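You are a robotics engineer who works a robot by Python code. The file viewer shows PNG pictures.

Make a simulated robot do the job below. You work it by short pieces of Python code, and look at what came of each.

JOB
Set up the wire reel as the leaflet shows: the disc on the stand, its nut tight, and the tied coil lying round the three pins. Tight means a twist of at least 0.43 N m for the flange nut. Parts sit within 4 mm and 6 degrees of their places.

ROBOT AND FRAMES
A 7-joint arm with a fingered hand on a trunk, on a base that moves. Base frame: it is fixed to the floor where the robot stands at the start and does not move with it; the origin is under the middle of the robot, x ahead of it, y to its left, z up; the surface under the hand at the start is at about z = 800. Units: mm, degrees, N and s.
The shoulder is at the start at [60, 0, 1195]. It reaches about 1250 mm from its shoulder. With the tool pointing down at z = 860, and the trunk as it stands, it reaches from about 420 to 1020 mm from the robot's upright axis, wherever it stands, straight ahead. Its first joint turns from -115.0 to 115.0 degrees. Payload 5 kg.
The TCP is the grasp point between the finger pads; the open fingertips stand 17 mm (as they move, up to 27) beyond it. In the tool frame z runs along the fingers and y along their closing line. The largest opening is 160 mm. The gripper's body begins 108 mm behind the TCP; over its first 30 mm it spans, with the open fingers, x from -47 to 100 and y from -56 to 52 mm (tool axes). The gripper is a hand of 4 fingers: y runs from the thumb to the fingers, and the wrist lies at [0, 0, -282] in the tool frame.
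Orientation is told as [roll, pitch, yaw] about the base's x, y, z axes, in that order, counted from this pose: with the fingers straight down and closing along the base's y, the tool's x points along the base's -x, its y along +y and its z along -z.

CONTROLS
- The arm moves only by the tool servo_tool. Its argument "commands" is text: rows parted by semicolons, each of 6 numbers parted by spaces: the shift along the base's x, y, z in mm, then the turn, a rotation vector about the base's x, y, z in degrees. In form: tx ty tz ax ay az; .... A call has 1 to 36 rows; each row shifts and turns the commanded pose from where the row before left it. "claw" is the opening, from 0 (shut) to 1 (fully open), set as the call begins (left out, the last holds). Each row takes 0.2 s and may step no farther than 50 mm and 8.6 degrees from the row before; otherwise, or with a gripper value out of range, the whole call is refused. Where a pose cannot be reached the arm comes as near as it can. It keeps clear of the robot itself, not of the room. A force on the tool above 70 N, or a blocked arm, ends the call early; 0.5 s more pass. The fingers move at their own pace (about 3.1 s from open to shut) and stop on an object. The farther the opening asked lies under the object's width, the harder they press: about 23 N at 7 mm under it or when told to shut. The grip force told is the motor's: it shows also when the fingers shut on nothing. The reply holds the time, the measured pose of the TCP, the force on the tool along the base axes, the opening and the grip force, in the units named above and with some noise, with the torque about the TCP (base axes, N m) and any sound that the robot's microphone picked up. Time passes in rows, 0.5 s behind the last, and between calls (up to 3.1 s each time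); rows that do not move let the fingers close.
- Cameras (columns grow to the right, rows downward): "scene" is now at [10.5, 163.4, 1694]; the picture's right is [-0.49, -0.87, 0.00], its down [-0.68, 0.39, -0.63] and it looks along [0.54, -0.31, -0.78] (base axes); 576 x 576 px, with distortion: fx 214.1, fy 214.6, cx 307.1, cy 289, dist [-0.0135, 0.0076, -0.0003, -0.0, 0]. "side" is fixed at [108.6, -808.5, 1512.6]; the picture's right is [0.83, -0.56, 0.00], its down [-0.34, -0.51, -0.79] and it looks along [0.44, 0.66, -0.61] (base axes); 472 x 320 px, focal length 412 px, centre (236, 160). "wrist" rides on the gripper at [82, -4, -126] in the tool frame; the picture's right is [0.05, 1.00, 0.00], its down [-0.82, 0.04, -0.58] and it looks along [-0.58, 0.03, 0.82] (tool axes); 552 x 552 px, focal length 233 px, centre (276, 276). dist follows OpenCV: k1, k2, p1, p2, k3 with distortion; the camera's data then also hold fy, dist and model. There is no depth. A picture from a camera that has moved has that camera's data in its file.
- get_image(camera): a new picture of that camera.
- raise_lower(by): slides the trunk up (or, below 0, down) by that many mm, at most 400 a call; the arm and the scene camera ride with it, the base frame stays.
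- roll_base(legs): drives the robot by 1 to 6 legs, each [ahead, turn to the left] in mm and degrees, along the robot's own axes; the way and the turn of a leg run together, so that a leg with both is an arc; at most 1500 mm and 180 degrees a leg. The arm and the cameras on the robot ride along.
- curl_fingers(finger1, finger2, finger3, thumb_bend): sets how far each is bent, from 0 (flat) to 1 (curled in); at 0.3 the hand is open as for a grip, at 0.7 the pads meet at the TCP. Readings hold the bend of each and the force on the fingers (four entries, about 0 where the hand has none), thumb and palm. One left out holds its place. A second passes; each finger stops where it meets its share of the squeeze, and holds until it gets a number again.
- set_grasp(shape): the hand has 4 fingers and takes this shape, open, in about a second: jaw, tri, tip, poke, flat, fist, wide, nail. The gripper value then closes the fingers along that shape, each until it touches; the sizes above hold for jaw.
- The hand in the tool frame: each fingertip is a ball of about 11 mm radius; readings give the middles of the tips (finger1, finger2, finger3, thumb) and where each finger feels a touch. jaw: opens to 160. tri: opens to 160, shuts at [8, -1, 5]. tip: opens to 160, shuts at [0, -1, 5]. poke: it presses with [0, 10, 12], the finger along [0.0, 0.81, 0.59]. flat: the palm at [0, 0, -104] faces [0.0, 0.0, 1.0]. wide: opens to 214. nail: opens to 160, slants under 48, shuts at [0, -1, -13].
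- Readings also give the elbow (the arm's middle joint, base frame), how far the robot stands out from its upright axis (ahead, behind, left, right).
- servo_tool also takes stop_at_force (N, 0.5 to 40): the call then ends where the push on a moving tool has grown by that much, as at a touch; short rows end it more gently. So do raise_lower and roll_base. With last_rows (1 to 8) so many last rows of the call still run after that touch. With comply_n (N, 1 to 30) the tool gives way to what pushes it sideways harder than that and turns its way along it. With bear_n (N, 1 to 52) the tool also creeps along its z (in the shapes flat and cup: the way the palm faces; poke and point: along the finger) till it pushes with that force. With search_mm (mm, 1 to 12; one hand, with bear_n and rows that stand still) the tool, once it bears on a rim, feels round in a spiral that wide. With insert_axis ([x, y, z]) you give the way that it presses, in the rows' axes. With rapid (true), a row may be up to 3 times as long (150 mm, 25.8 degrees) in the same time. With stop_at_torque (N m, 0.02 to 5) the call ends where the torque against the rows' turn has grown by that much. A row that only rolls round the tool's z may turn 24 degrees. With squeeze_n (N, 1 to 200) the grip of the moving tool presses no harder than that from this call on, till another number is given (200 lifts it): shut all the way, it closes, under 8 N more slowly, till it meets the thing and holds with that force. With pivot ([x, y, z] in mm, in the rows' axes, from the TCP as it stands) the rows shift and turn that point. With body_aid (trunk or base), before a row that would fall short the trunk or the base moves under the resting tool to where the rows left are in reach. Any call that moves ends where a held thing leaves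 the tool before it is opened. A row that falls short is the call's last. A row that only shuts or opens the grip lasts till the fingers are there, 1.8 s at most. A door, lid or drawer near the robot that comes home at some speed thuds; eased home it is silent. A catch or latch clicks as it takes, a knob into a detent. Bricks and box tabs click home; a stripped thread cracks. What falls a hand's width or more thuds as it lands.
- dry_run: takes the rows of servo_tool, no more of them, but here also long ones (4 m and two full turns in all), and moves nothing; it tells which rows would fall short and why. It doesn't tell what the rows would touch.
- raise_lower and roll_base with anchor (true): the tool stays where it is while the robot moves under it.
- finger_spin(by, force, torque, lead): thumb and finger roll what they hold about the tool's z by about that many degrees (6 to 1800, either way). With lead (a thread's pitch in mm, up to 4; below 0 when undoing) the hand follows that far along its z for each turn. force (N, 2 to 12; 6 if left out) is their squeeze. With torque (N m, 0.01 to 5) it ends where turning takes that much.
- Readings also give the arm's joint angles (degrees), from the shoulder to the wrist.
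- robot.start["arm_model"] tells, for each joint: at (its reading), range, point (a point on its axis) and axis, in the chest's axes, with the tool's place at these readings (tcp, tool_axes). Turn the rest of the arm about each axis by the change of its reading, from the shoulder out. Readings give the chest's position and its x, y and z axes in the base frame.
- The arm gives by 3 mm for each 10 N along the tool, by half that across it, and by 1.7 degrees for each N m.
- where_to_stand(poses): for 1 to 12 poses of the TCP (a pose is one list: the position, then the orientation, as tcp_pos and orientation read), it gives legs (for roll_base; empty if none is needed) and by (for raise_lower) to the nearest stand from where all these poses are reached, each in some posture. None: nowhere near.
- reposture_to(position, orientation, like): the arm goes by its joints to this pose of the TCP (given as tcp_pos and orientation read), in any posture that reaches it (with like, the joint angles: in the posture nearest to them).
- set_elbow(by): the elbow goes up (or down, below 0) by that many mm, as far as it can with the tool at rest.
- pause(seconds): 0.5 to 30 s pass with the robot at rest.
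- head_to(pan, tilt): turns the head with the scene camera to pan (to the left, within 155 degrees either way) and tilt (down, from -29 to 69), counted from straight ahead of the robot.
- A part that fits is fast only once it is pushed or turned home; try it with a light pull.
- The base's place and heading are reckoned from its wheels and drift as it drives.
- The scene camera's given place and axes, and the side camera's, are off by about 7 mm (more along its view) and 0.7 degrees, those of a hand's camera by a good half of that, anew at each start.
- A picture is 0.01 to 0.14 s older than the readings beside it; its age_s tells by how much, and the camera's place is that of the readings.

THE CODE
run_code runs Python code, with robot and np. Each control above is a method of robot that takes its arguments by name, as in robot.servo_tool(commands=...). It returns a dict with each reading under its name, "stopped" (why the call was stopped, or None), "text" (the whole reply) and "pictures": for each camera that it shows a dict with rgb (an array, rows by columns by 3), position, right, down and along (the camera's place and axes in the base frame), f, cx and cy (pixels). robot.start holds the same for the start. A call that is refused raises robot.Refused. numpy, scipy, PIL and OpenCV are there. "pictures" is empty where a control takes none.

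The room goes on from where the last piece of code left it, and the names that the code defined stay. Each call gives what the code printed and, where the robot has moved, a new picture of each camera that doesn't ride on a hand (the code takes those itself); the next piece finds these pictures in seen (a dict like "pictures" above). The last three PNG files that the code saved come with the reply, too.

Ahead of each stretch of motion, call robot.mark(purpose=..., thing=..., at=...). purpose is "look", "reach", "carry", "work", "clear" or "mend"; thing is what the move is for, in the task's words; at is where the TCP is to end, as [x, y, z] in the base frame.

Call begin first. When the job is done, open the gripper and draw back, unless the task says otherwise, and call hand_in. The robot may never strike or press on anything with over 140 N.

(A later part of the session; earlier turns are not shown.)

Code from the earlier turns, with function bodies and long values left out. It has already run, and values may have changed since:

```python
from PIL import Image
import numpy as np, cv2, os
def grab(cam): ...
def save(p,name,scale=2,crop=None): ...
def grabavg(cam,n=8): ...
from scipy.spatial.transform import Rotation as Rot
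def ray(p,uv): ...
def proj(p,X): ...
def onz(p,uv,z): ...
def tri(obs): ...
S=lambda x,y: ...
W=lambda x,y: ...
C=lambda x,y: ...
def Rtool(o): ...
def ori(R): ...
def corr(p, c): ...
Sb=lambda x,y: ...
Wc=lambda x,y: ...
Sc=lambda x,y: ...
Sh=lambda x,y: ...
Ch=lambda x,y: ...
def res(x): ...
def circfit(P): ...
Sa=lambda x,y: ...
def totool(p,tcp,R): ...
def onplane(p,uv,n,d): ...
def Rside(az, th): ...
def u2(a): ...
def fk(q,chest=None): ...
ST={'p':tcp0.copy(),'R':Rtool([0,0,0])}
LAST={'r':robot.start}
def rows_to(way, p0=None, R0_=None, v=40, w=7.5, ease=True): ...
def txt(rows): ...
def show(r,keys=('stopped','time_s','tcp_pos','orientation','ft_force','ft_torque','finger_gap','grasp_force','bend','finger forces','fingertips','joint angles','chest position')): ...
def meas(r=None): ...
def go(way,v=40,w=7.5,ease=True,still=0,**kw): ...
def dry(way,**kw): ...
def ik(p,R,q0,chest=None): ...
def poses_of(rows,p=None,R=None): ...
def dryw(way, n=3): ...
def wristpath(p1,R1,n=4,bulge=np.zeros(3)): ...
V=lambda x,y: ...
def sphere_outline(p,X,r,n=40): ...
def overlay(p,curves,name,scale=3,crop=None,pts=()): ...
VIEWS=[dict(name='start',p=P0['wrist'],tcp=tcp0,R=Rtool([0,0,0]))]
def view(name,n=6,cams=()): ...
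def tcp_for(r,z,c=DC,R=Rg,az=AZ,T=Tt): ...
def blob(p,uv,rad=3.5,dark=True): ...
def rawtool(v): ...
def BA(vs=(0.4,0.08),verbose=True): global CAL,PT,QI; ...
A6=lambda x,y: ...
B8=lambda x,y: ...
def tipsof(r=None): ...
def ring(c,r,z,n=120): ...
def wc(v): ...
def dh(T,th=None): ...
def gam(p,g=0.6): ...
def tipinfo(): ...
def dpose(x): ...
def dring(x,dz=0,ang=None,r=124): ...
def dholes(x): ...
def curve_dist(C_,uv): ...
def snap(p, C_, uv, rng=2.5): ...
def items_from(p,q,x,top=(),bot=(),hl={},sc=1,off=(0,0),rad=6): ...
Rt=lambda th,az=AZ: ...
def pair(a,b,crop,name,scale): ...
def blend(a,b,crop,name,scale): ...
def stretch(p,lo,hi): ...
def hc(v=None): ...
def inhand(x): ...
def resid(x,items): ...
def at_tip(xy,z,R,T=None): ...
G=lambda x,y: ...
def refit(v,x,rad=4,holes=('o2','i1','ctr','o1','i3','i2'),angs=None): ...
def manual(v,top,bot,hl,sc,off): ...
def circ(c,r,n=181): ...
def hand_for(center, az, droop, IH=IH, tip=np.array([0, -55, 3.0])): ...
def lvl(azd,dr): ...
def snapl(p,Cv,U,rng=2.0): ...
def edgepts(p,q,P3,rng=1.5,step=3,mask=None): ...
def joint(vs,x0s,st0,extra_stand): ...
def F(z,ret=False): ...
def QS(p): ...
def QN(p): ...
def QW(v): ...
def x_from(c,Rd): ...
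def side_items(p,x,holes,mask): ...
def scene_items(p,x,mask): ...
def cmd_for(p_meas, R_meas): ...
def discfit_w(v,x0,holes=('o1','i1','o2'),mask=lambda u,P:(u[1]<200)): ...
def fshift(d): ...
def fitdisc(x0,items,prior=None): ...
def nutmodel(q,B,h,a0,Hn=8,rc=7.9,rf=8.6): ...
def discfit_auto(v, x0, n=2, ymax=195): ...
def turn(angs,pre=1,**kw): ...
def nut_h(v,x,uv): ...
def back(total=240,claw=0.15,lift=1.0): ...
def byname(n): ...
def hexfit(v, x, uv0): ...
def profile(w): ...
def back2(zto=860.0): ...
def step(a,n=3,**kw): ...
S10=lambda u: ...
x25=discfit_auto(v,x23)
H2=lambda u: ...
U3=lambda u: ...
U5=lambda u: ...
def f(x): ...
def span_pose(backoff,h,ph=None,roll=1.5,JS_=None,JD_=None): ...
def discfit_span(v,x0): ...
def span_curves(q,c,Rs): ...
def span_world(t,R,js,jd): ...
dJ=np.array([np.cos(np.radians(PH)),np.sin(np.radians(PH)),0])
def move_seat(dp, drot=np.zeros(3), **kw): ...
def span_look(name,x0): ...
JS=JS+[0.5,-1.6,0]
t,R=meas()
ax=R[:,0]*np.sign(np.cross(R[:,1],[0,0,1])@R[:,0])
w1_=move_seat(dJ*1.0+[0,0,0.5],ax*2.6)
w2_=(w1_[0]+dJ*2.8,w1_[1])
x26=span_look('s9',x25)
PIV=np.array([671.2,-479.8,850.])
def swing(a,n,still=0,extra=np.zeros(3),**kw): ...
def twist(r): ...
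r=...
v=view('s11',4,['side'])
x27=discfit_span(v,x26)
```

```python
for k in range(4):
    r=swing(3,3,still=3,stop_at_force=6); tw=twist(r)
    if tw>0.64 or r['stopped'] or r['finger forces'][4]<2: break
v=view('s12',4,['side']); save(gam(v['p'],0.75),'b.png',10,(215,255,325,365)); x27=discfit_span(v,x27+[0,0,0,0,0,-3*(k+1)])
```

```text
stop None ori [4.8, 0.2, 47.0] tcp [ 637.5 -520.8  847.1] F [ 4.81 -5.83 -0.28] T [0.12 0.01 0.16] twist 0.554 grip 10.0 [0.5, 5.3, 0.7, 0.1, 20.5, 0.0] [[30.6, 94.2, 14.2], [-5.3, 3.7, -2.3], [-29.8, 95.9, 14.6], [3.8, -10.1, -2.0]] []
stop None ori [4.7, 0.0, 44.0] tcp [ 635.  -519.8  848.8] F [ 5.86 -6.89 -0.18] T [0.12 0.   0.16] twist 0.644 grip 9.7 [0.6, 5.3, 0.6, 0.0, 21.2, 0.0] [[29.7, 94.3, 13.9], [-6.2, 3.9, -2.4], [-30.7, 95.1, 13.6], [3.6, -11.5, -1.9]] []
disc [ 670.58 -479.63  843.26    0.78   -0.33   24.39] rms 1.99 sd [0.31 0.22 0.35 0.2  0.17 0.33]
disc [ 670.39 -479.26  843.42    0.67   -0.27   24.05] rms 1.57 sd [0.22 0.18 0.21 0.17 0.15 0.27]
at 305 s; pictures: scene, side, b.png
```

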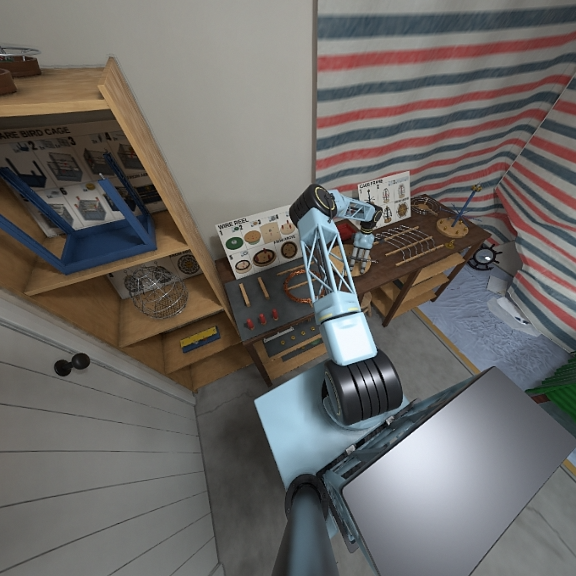

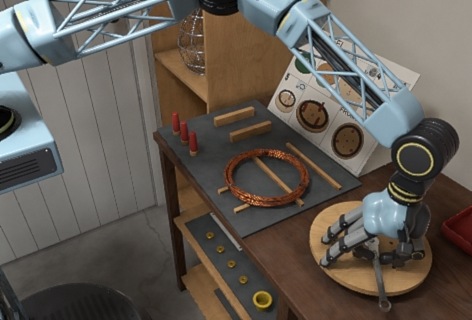

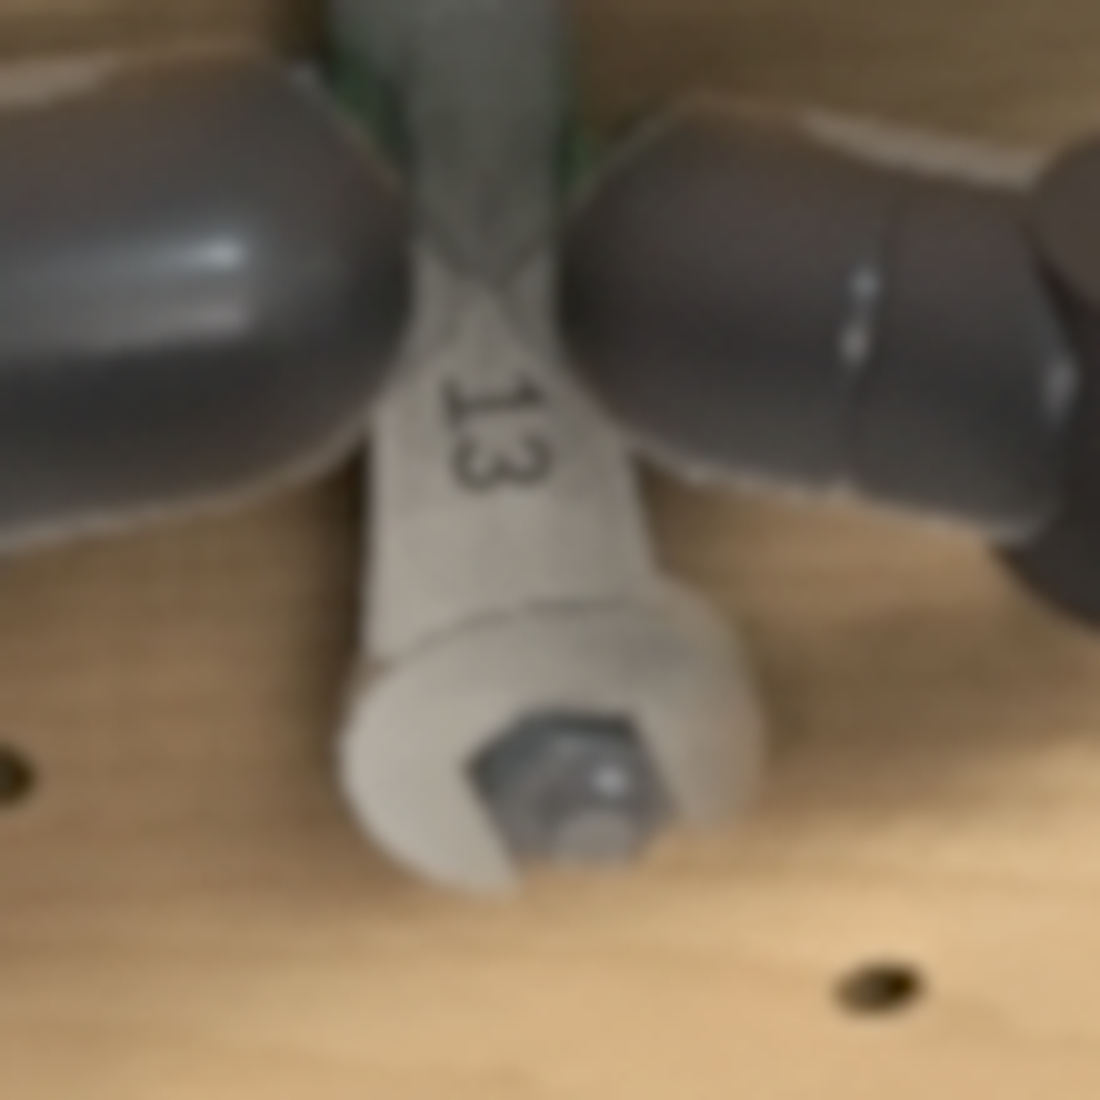

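```python
import inspect
v=view('loaded',6,('side','scene'))
save(v['p'],'a.png',2); save(v['side'],'b.png',2.5); save(v['scene'],'c.png',2)
show(LAST['r'])
print([d['name'] for d in VIEWS])
```

```text
stopped: None | time_s: 304.8 | tcp_pos: [635.0, -519.8, 848.8] | orientation: [4.7, 0.0, 44.0] | ft_force: [5.4, -6.6, 1.2] | ft_torque: [0.12, 0.0, 0.16] | finger_gap: 4.9 | grasp_force: 9.7 | bend: [0.26, 0.74, 0.26, 0.58] | finger forces: [0.6, 5.3, 0.6, 0.0, 21.2, 0.0] | fingertips: [[30.6, 95.2, 4.7], [0.2, 11.2, -12.5], [-29.5, 96.4, 3.7], [0.2, -19.1, -12.2]] | joint angles: [12.9, 71.3, -53.8, 77.9, -122.1, -65.3, -29.8] | chest position: [-0.1, -0.1, 1197.3]
  extra {'mean force': [5.86, -6.89, -0.18], 'touch': [[29.7, 94.3, 13.9], [-6.2, 3.9, -2.4], [-30.7, 95.1, 13.6], [3.6, -11.5, -1.9]], "joints allow a turn about the tool's z of": [200.0, -160.0]}
['start', 'pre', 'pre2', 'pre3', 'pre4', 'pre5', 'in', 'in', 'in2', 'in3', 'in4', 'flat', 'in5', 'in6', 'in7', 'jaw', 'drag', 'pre6', 'in8', 'in9', 'in10', 'shelf', 'shelf2', 'curl', 'lift', 'clamp', 'clamp2', 'c1', 'c2', 'c3', 'c4', 'c5', 'c6', 'c7', 'd1', 'd2', 'd3', 'd4', 'd5', 'd6', 'n1', 'n2', 'n3', 'n4', 'n5', 'n6', 'n7', 'n8', 'n9', 'n10', 'n11', 'n12', 'n13', 'n14', 'n15', 'n15', 'n16', 'n17', 'n18', 'n19', 'n20', 'n21', 'n22', 'n23', 'n24', 'n25', 's1', 's2', 's3', 's4', 's5', 's6', 's7', 's8', 's9', 's10', 's11', 's12', 'loaded']
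at 305 s; pictures: a.png, b.png, c.png
```

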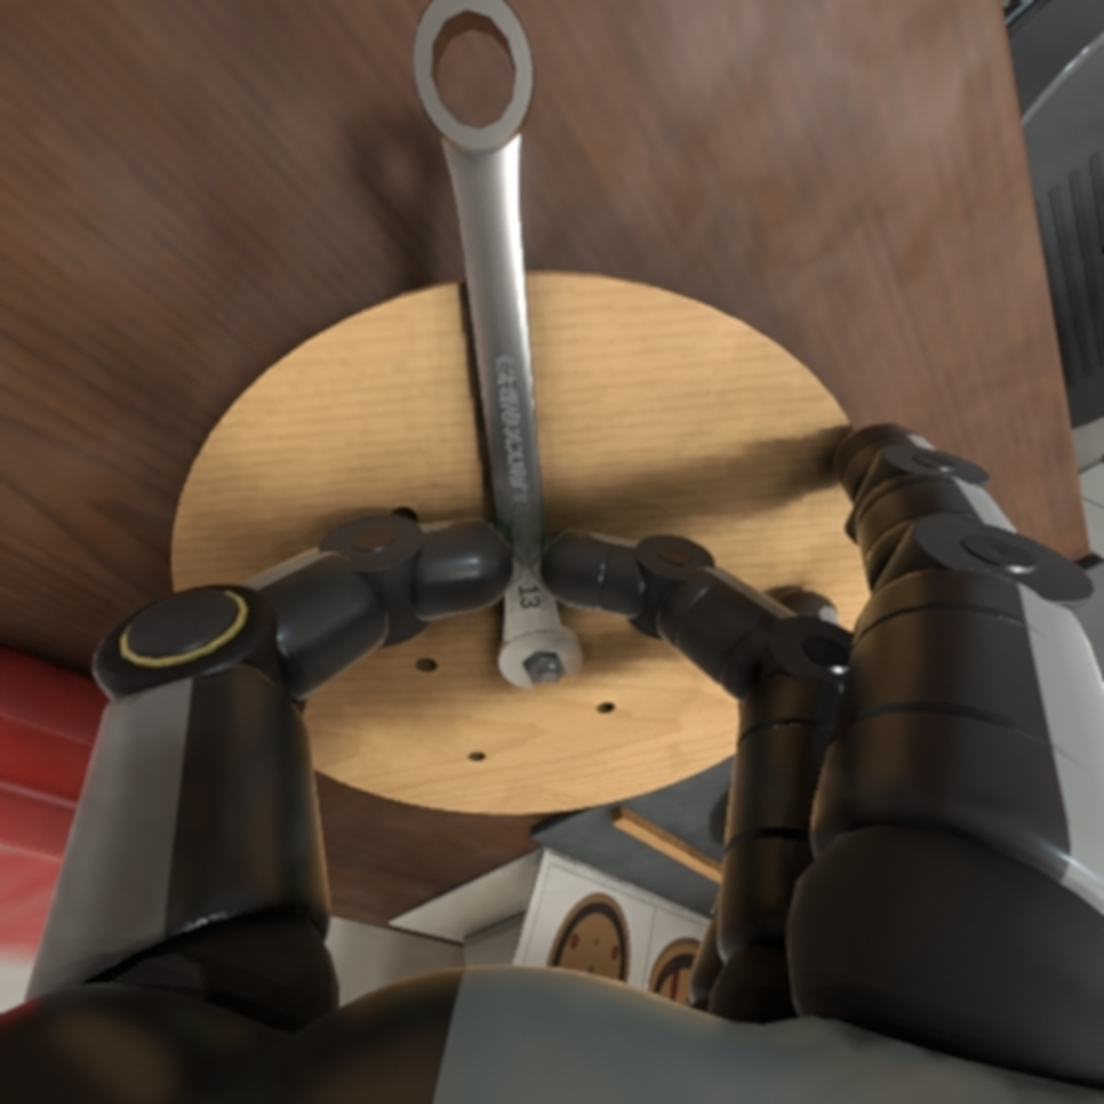

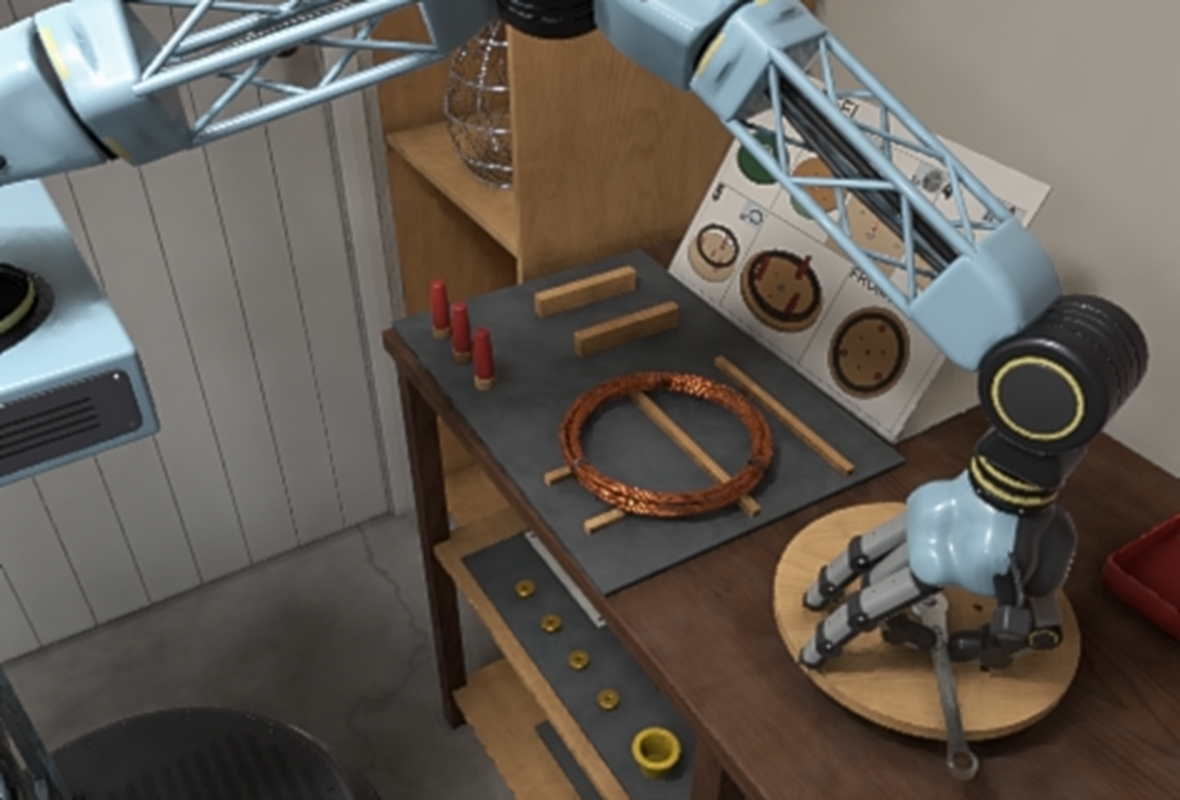

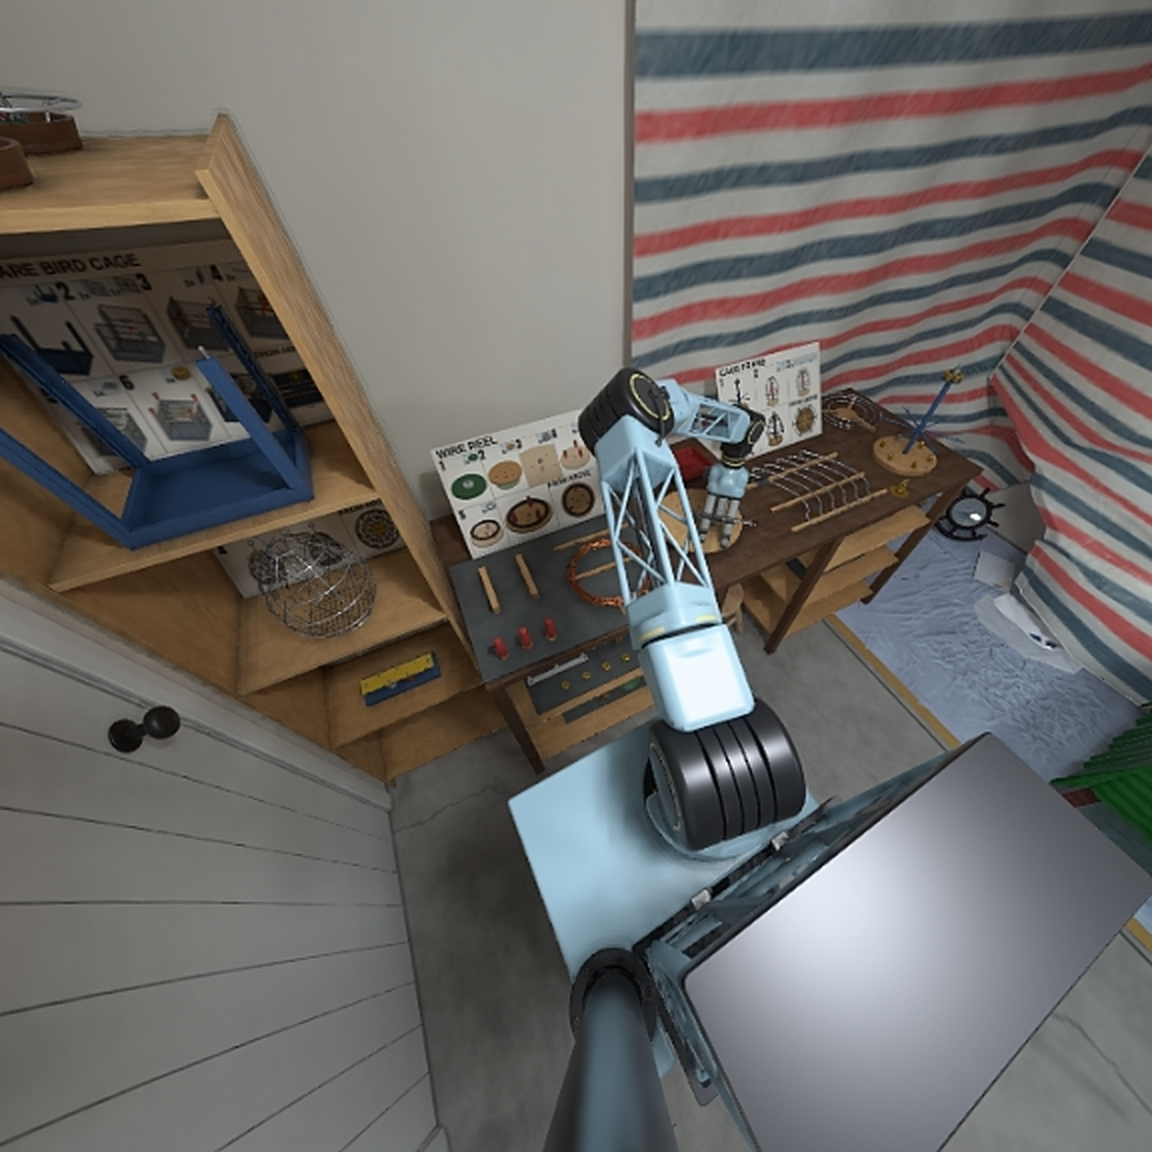

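```python
robot.mark(purpose='clear',thing='spanner off the flange nut',at=[630,-540,850])
r=swing(-5,3,still=3); twist(r)
v=view('unl1',6); save(gam(v['p'],0.75),'a.png',10,(233,290,315,365))
```

```text
stop None ori [4.7, -0.2, 48.4] tcp [ 636.9 -522.1  847.8] F [-0.1  -3.12  0.83] T [ 0.16  0.04 -0.02] twist 0.083 grip 10.4 [0.5, 7.5, 0.7, 0.0, 16.1, 0.0] [[30.4, 93.9, 13.6], [-5.9, 4.6, -2.0], [-29.6, 95.4, 14.5], [4.3, -9.9, -2.1]] []
at 306 s; pictures: scene, side, a.png
```

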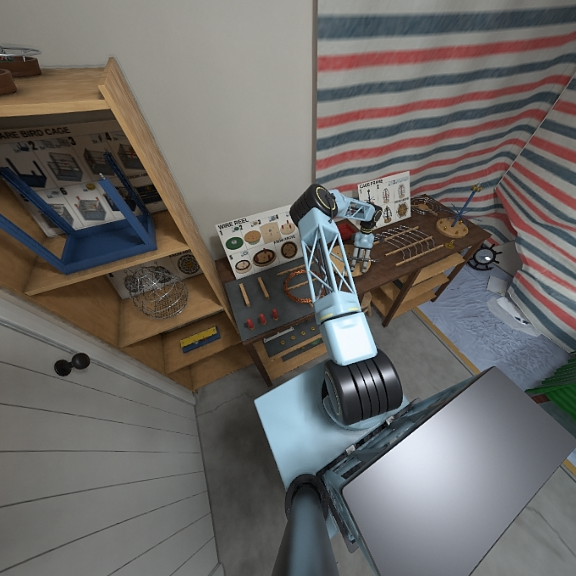

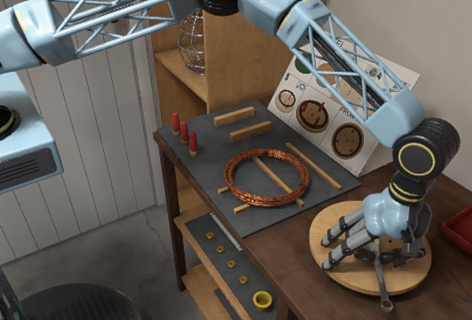

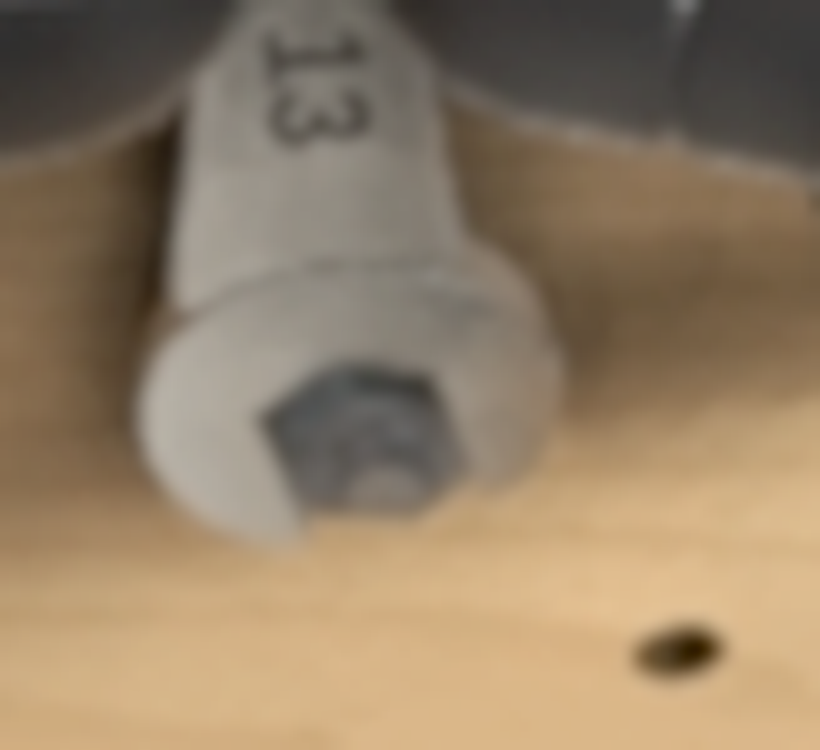

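```python
a=np.radians(66.5); dj=np.array([np.cos(a),np.sin(a),0])
p0=ST['p'].copy()
robot.mark(purpose='clear',thing='spanner off the flange nut',at=list(np.round(p0-19*dj+[0,0,14])))
r=go([(p0-9*dj+[0,0,1.5],None),(p0-17*dj+[0,0,5],None),(p0-19*dj+[0,0,14],None)],v=6,stop_at_force=7)
v=view('off',8); save(gam(v['p'],0.75),'a.png',2); save(gam(v['p'],0.75),'b.png',10,(233,290,315,375))
save(byname('s3')['p'],'c.png',2)
```

```text
stopped: stopped in row 4: the force on the tool changed by as much as was asked; the commanded pose now lies on the row's line, as far along as the tool got | time_s: 307.5 | tcp_pos: [635.2, -526.4, 847.5] | orientation: [5.2, -0.2, 48.6] | ft_force: [-0.5, -3.1, 0.7] | ft_torque: [0.16, 0.07, -0.01] | finger_gap: 4.1 | grasp_force: 9.6 | bend: [0.26, 0.73, 0.26, 0.59] | finger forces: [0.2, 13.3, 0.7, 0.0, 15.9, 0.0] | fingertips: [[30.6, 95.2, 4.7], [-0.7, 13.4, -10.4], [-29.8, 95.6, 4.8], [-0.1, -15.9, -13.9]] | joint angles: [13.7, 71.5, -53.3, 76.7, -123.1, -65.7, -33.6] | chest position: [-0.7, 0.1, 1197.3]
  extra {'touch': [[28.3, 92.1, 14.4], [-1.2, 6.4, -3.6], [-30.2, 93.8, 14.4], [2.2, -7.4, -3.6]], "joints allow a turn about the tool's z of": [210.0, -160.0], 'stopped in row 4': "the force on the tool changed by as much as was asked; the commanded pose now lies on the row's line, as far along as the tool got"}
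Traceback (most recent call last):
  File "code135", line 6, in <module>
    save(byname('s3')['p'],'c.png',2)
         ~~~~~~~~~~~~^^^^^
TypeError: list indices must be integers or slices, not str
at 308 s; pictures: scene, side, a.png, b.png
```

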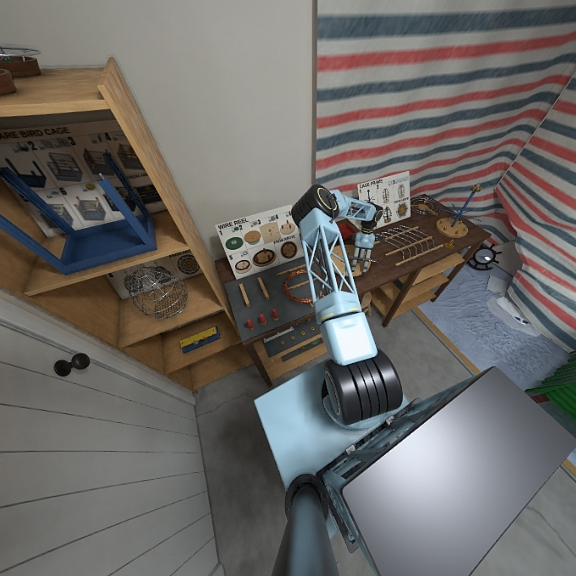

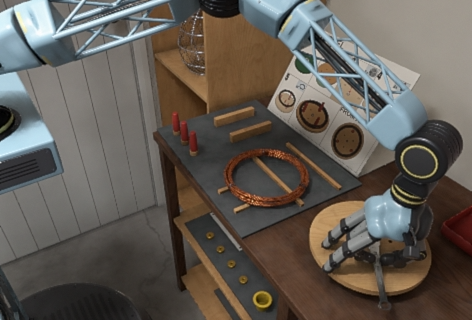

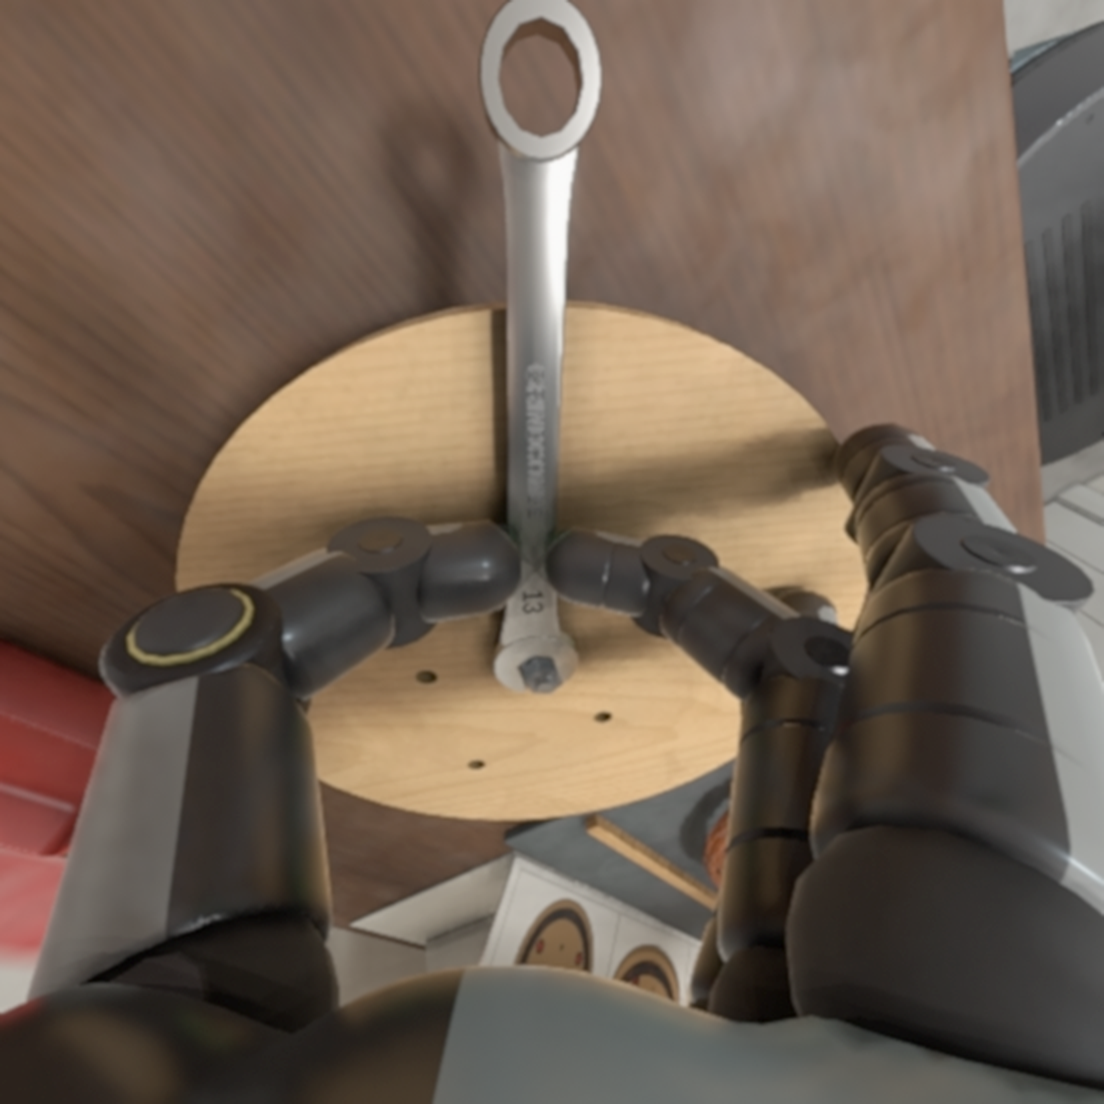

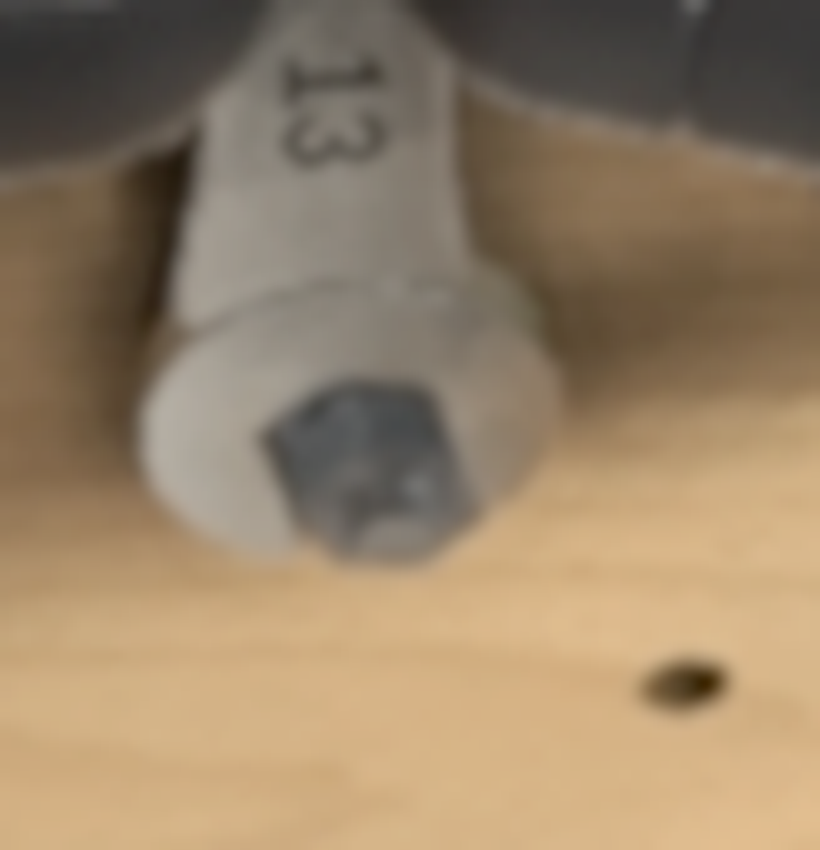

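```python
print(LAST['r']['text'])
for d in VIEWS[-15:]:
    r=d['r']; print(d['name'],d['tcp'],r['orientation'],r['ft_force'],r.get('mean force'),r['ft_torque'],r['finger forces'])
def rect(v,c,z,half=25,res=16,up=90):
    qw=QW(v); n=int(2*half*res); g=(np.arange(n)-n/2)/res
    X,Y=np.meshgrid(g,g); P=np.stack([c[0]+X,c[1]-Y,np.full_like(X,z)],-1).reshape(-1,3)
    U=np.array(proj(qw,P)).reshape(n,n,2).astype(np.float32)
    return cv2.remap(gam(v['p'],0.75)['rgb'].astype(np.uint8),U[...,0]-0.5,U[...,1]-0.5,cv2.INTER_CUBIC)
ims=[rect(d,(670.7,-479),852.5,half=22,res=12) for d in VIEWS[-3:]]
Image.fromarray(np.hstack(ims)).save('a.png')
```

```text
time_s: 307.5
tcp_pos: [635.2, -526.4, 847.5]
orientation: [5.2, -0.2, 48.6]
ft_force: [-0.5, -3.1, 0.7]
ft_torque: [0.16, 0.07, -0.01]
finger_gap: 4.1
grasp_force: 9.6
shape: nail
bend: [0.26, 0.73, 0.26, 0.59]
finger forces: [0.2, 13.3, 0.7, 0.0, 15.9, 0.0]
fingertips: [[30.6, 95.2, 4.7], [-0.7, 13.4, -10.4], [-29.8, 95.6, 4.8], [-0.1, -15.9, -13.9]]
touch: [[28.3, 92.1, 14.4], [-1.2, 6.4, -3.6], [-30.2, 93.8, 14.4], [2.2, -7.4, -3.6]]
joint angles: [13.7, 71.5, -53.3, 76.7, -123.1, -65.7, -33.6]
elbow: [520.5, -149.1, 1328.6]
joints allow a turn about the tool's z of: [210.0, -160.0]
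trunk travel left (down, up): [-552.0, 438.0]
robot x, y, heading: [0.5, -0.3, -0.1]
stands out: [712.0, 310.0, 350.0, 625.0]
chest position: [-0.7, 0.1, 1197.3]
chest axes: [[1.0, -0.001, 0.0], [0.001, 1.0, 0.0004], [0.0, -0.0004, 1.0]]
head pan, tilt: [-29.6, 51.2]
stopped in row 4: the force on the tool changed by as much as was asked; the commanded pose now lies on the row's line, as far along as the tool got
s1 [804.2 -31.5 852.4] [0.5, 0.2, 84.3] [-0.7, -0.1, 0.1] None [0.02, -0.03, 0.01] [0.0, 0.0, 0.1, 0.0, 0.0, 0.1]
s2 [807.  -38.7 817.7] [-0.2, 0.1, 82.4] [-0.4, 0.7, 0.3] None [0.0, 0.02, -0.02] [0.0, 0.0, 0.0, 0.0, 0.1, 0.1]
s3 [804.8 -39.7 807.1] [-0.3, 0.1, 82.4] [-0.9, -0.4, 1.2] None [0.01, 0.02, 0.0] [0.0, 0.7, 0.0, 0.0, 0.3, 0.1]
s4 [805.4 -39.1 807.8] [0.8, 0.0, 82.4] [-1.6, 0.7, 7.5] [-2.14, 0.03, 7.01] [0.1, 0.75, 0.04] [3.2, 3.2, 3.2, 0.0, 3.3, 0.0]
s5 [806.7 -38.8 822.2] [-0.2, 0.0, 82.4] [-0.1, -0.3, -0.8] [0.38, 0.25, -0.38] [-0.01, -0.01, -0.02] [0.0, 4.5, 0.1, 0.0, 5.9, 0.0]
s6 [ 651.5 -554.3  855.1] [1.6, 0.1, 67.2] [-0.4, 0.2, 0.2] [-0.04, -0.4, -0.8] [0.03, -0.03, 0.02] [0.1, 4.2, 0.1, 0.0, 5.7, 0.0]
s7 [ 650.4 -544.6  845.9] [2.0, 0.0, 67.2] [0.0, 0.6, -0.3] [-0.01, 0.2, -0.44] [-0.02, -0.01, 0.01] [0.0, 4.5, 0.1, 0.0, 6.5, 0.0]
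s8 [ 651.1 -534.2  846.9] [2.3, -0.1, 67.3] [-0.5, -0.4, 0.8] None [0.09, 0.16, 0.06] [0.4, 10.9, 1.4, 0.1, 12.3, 0.1]
s9 [ 651.7 -532.3  847.5] [4.4, 0.1, 67.4] [-0.9, -3.5, -0.8] None [0.0, -0.03, -0.03] [0.0, 5.8, 0.1, 0.0, 10.3, 0.0]
s10 [ 647.  -527.8  847.1] [4.8, 0.0, 61.9] [1.7, -2.3, -0.5] [2.13, -2.18, 0.31] [0.12, 0.11, 0.09] [0.5, 6.7, 0.8, 0.0, 13.7, 0.1]
s11 [ 638.9 -523.8  847.3] [4.6, 0.0, 49.9] [5.0, -5.7, -0.5] [5.21, -5.5, -0.29] [0.12, 0.06, 0.1] [0.5, 6.1, 0.8, 0.0, 18.5, 0.0]
s12 [ 635.  -519.8  848.8] [4.7, 0.0, 44.0] [5.4, -6.6, 1.2] [5.86, -6.89, -0.18] [0.12, 0.0, 0.16] [0.6, 5.3, 0.6, 0.0, 21.2, 0.0]
loaded [ 635.  -519.8  848.8] [4.7, 0.0, 44.0] [5.4, -6.6, 1.2] [5.86, -6.89, -0.18] [0.12, 0.0, 0.16] [0.6, 5.3, 0.6, 0.0, 21.2, 0.0]
unl1 [ 636.9 -522.1  847.8] [4.7, -0.2, 48.4] [-0.6, -3.4, 1.8] [-0.1, -3.12, 0.83] [0.16, 0.04, -0.02] [0.5, 7.5, 0.7, 0.0, 16.1, 0.0]
off [ 635.2 -526.4  847.5] [5.2, -0.2, 48.6] [-0.5, -3.1, 0.7] None [0.16, 0.07, -0.01] [0.2, 13.3, 0.7, 0.0, 15.9, 0.0]
at 308 s; pictures: a.png
```

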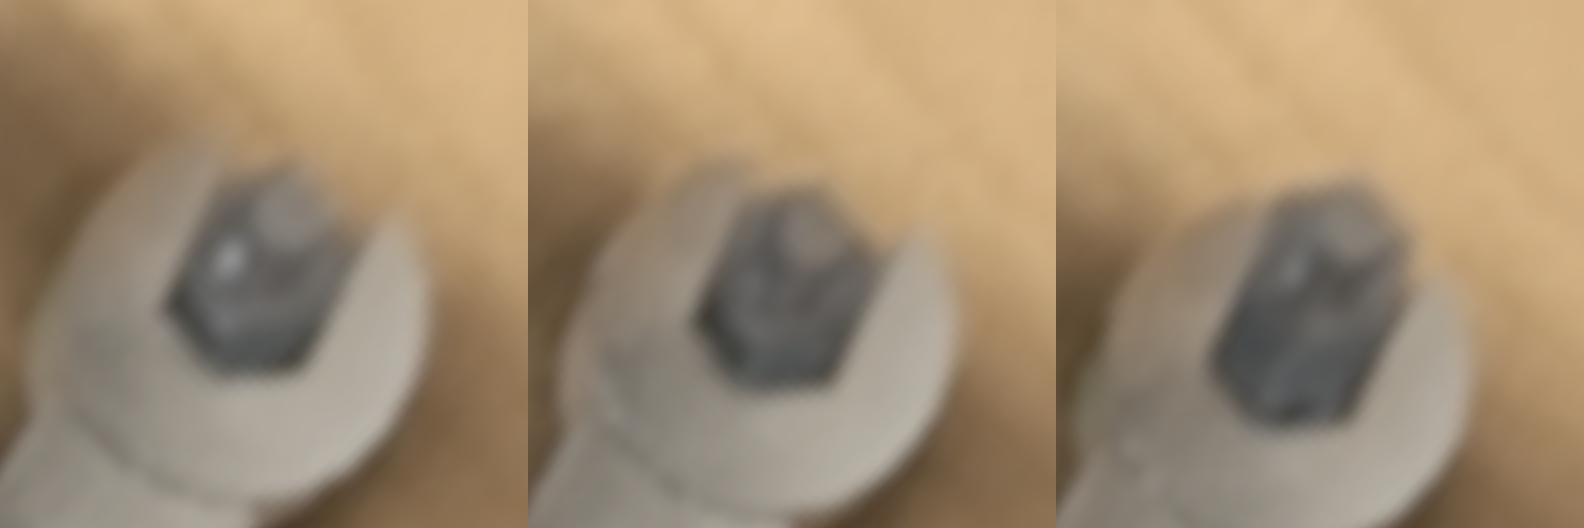

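```python
a=np.radians(61); dj=np.array([np.cos(a),np.sin(a),0])
p0=ST['p'].copy()
robot.mark(purpose='clear',thing='spanner off the flange nut',at=list(np.round(p0-17*dj+[0,0,14])))
r=go([(p0-8*dj+[0,0,2],None),(p0-15*dj+[0,0,6],None),(p0-17*dj+[0,0,14],None)],v=6,stop_at_force=12)
v=view('off2',8); save(gam(v['p'],0.75),'a.png',2)
ims=[rect(d,(670.7,-479),852.5,half=22,res=12) for d in VIEWS[-3:]]
Image.fromarray(np.hstack(ims)).save('b.png')
save(byname('s3')[0]['p'],'c.png',2)
```

```text
stopped: None | time_s: 309.2 | tcp_pos: [627.4, -537.4, 859.0] | orientation: [4.5, 0.4, 48.5] | ft_force: [-0.3, -0.1, -1.4] | ft_torque: [-0.01, 0.0, -0.03] | finger_gap: 4.1 | grasp_force: 9.5 | bend: [0.26, 0.73, 0.26, 0.86] | finger forces: [0.1, 15.0, 0.0, 0.1, 14.0, 0.0] | fingertips: [[30.6, 95.2, 4.7], [-0.7, 13.4, -10.4], [-29.8, 95.6, 4.8], [-0.1, -15.9, -13.9]] | joint angles: [14.3, 70.9, -53.9, 76.9, -123.4, -65.7, -34.4] | chest position: [-0.5, 0.4, 1197.3]
  extra {'touch': [None, [0.0, 6.4, -1.8], None, [2.3, -8.6, -3.3]], "joints allow a turn about the tool's z of": [210.0, -160.0]}
at 309 s; pictures: scene, side, a.png, b.png, c.png
```

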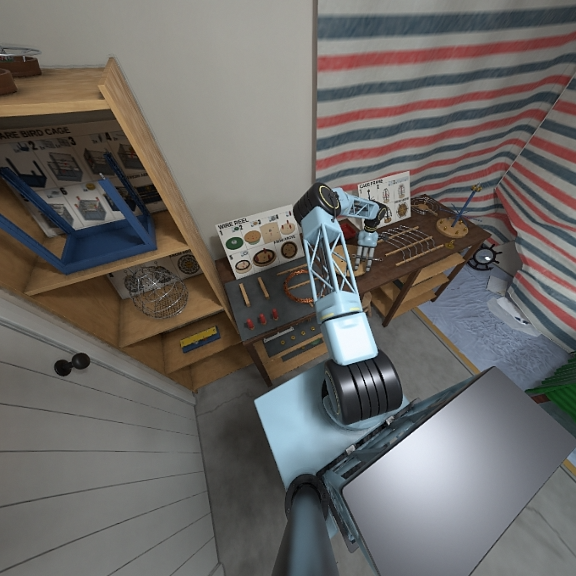

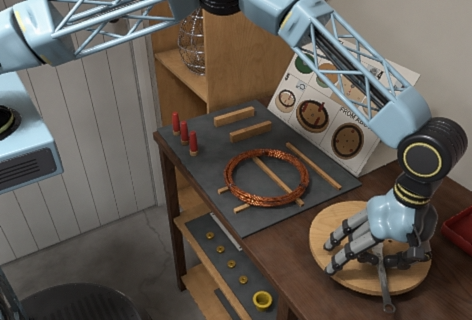

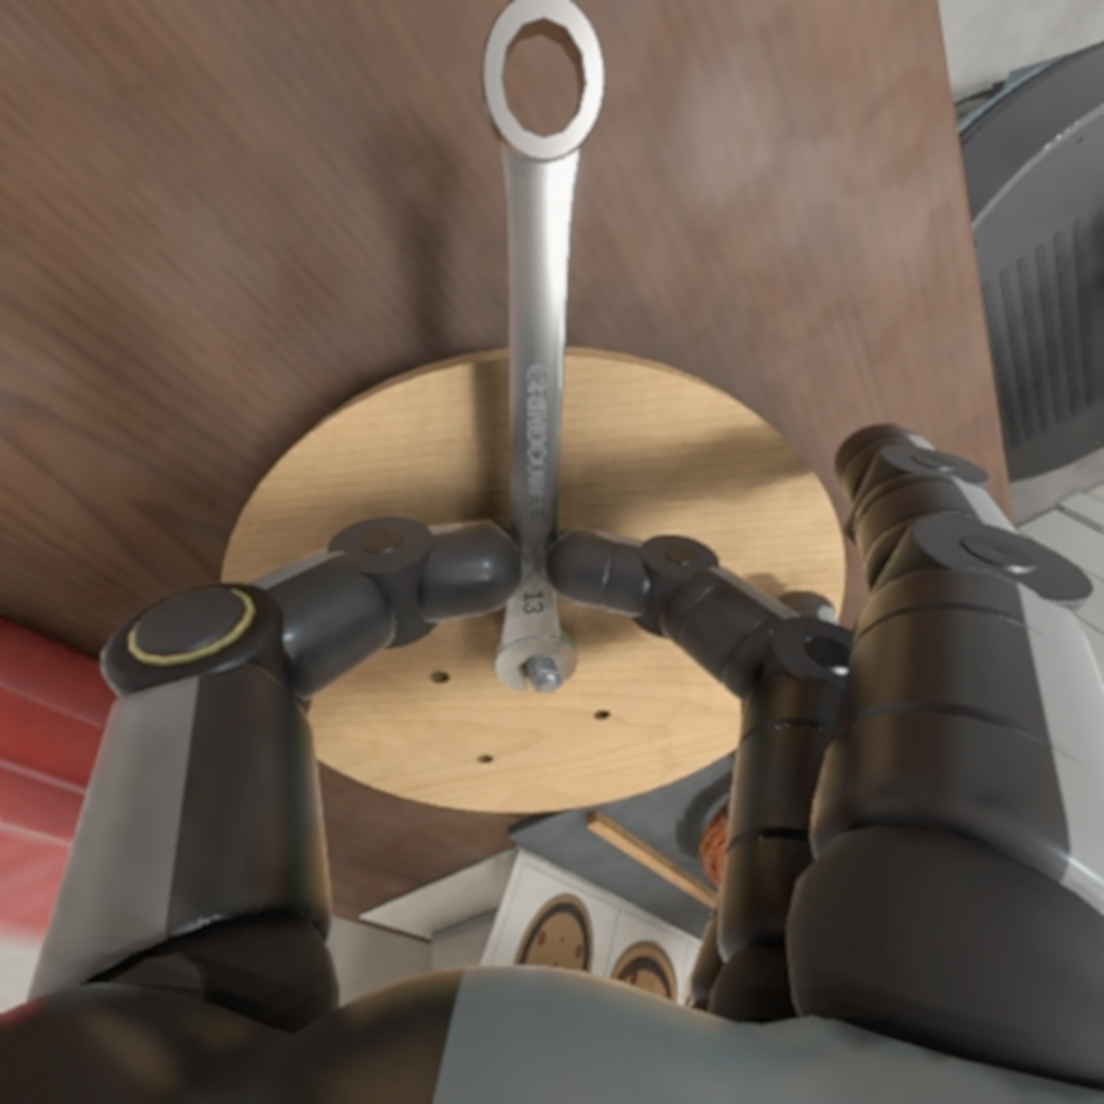

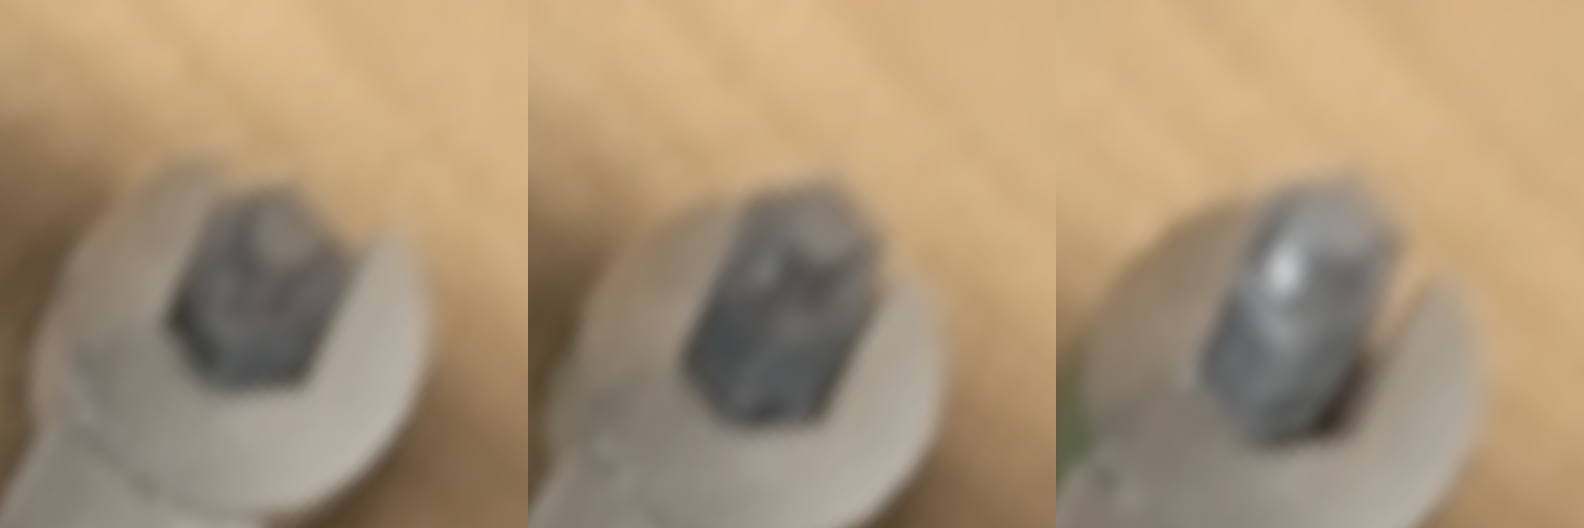

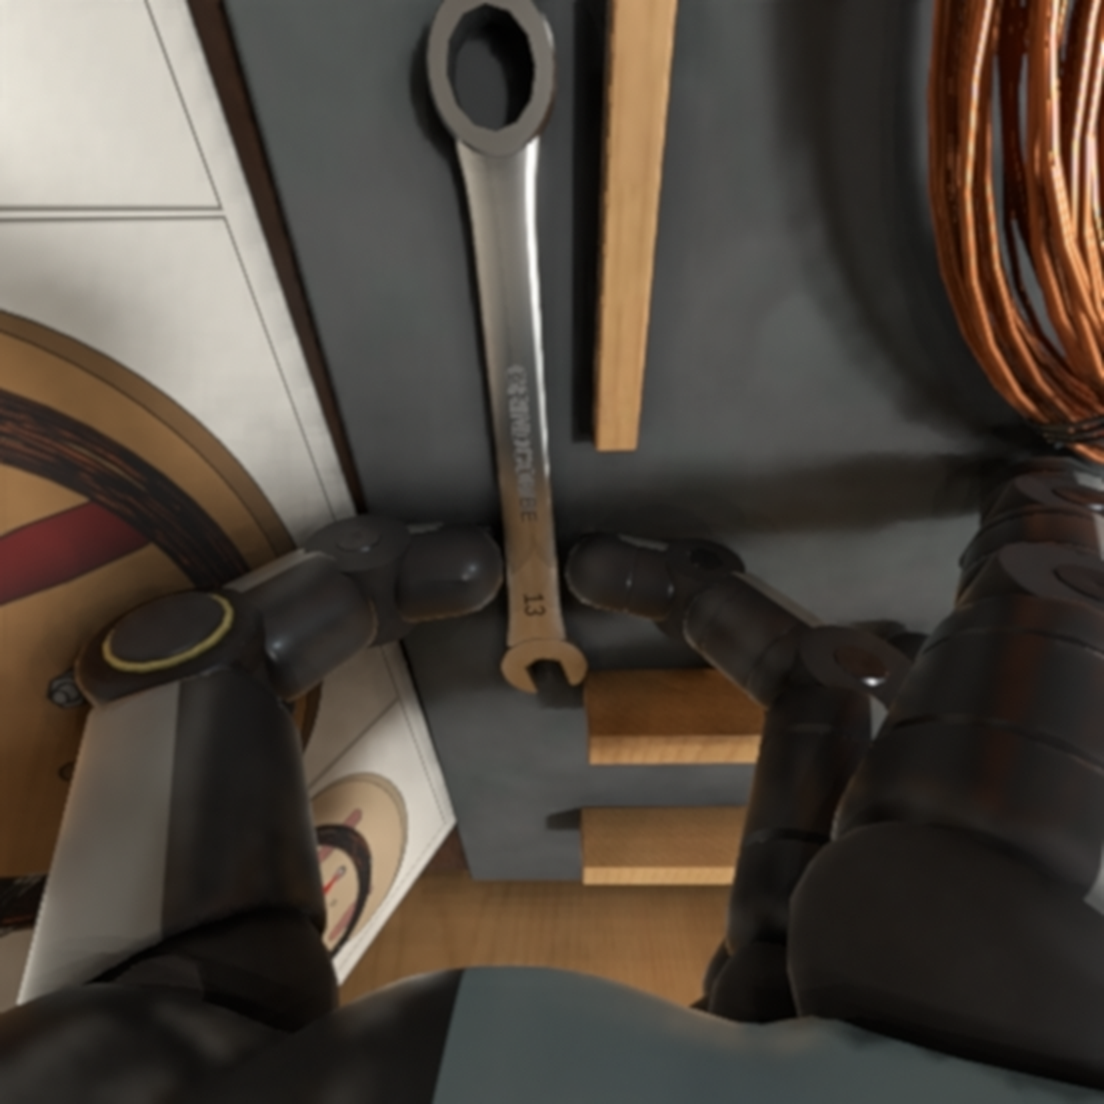

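```python
x28=discfit_span(VIEWS[-1],x27); print(x28, dholes(x28))
Rp=Rtool([7,0,86])
way=[(ST['p']+[3,3,22],None),(np.array([680,-400,900.]),Rtool([5,0,60])),(np.array([775,-150,895.]),Rtool([6.5,0,82])),(np.array([804,-42,866.]),Rp),(np.array([807,-30,828.]),Rp)]
print(dryw(way))
robot.mark(purpose='carry',thing='spanner back to its place',at=[807,-30,828])
r=go(way,v=36)
v=view('sb1',8,('side',)); save(gam(v['p'],0.75),'a.png',2); save(v['side'],'b.png',2.5)
```

```text
disc [ 670.09 -478.22  843.27    0.5     0.15   28.59] rms 0.87 sd [0.18 0.13 0.19 0.13 0.14 0.29]
disc [ 670.36 -477.98  843.22    0.47    0.23   28.61] rms 0.75 sd [0.19 0.14 0.25 0.15 0.15 0.31]
[ 670.36 -477.98  843.22    0.47    0.23   28.61] {'ctr': array([ 670.36, -477.98,  843.22]), 'o3': array([ 737.36, -444.27,  843.23]), 'o2': array([ 607.67, -436.81,  843.81]), 'o1': array([ 666.05, -552.85,  842.63]), 'i3': array([ 672.99, -432.25,  843.59]), 'i1': array([ 629.45, -498.56,  843.22]), 'i2': array([ 708.64, -503.11,  842.86])}
every row is in reach
fingertips at the last pose, as now bent (base frame): [[711.0, -49.0, 832.0], [796.0, -25.0, 838.0], [715.0, 10.0, 831.0], [825.0, -27.0, 838.0]]
{'stopped': None, 'text': 'every row is in reach\nfingertips at the last pose, as now bent (base frame): [[711.0, -49.0, 832.0], [796.0, -25.0, 838.0], [715.0, 10.0, 831.0], [825.0, -27.0, 838.0]]', 'every row is in reach': '', 'fingertips at the last pose, as now bent (base frame)': [[711.0, -49.0, 832.0], [796.0, -25.0, 838.0], [715.0, 10.0, 831.0], [825.0, -27.0, 838.0]], 'pictures': {}}
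stopped: None | time_s: 313.3 | tcp_pos: [806.0, -26.5, 825.8] | orientation: [6.6, 0.4, 85.9] | ft_force: [-1.3, 0.1, -0.2] | ft_torque: [-0.01, 0.01, 0.02] | finger_gap: 4.2 | grasp_force: 10.0 | bend: [0.26, 0.73, 0.26, 0.59] | finger forces: [0.0, 12.0, 0.1, 0.0, 13.8, 0.0] | fingertips: [[30.6, 95.2, 4.7], [-0.7, 13.4, -10.4], [-29.8, 95.6, 4.8], [-0.1, -15.9, -13.9]] | joint angles: [-25.7, 69.0, -47.5, 81.4, -127.5, -60.7, -30.3] | chest position: [-0.3, 0.0, 1196.7]
  extra {'touch': [None, [-2.1, 5.7, -1.6], None, [1.2, -7.8, -4.2]], "joints allow a turn about the tool's z of": [210.0, -160.0]}
at 313 s; pictures: scene, side, a.png, b.png
```

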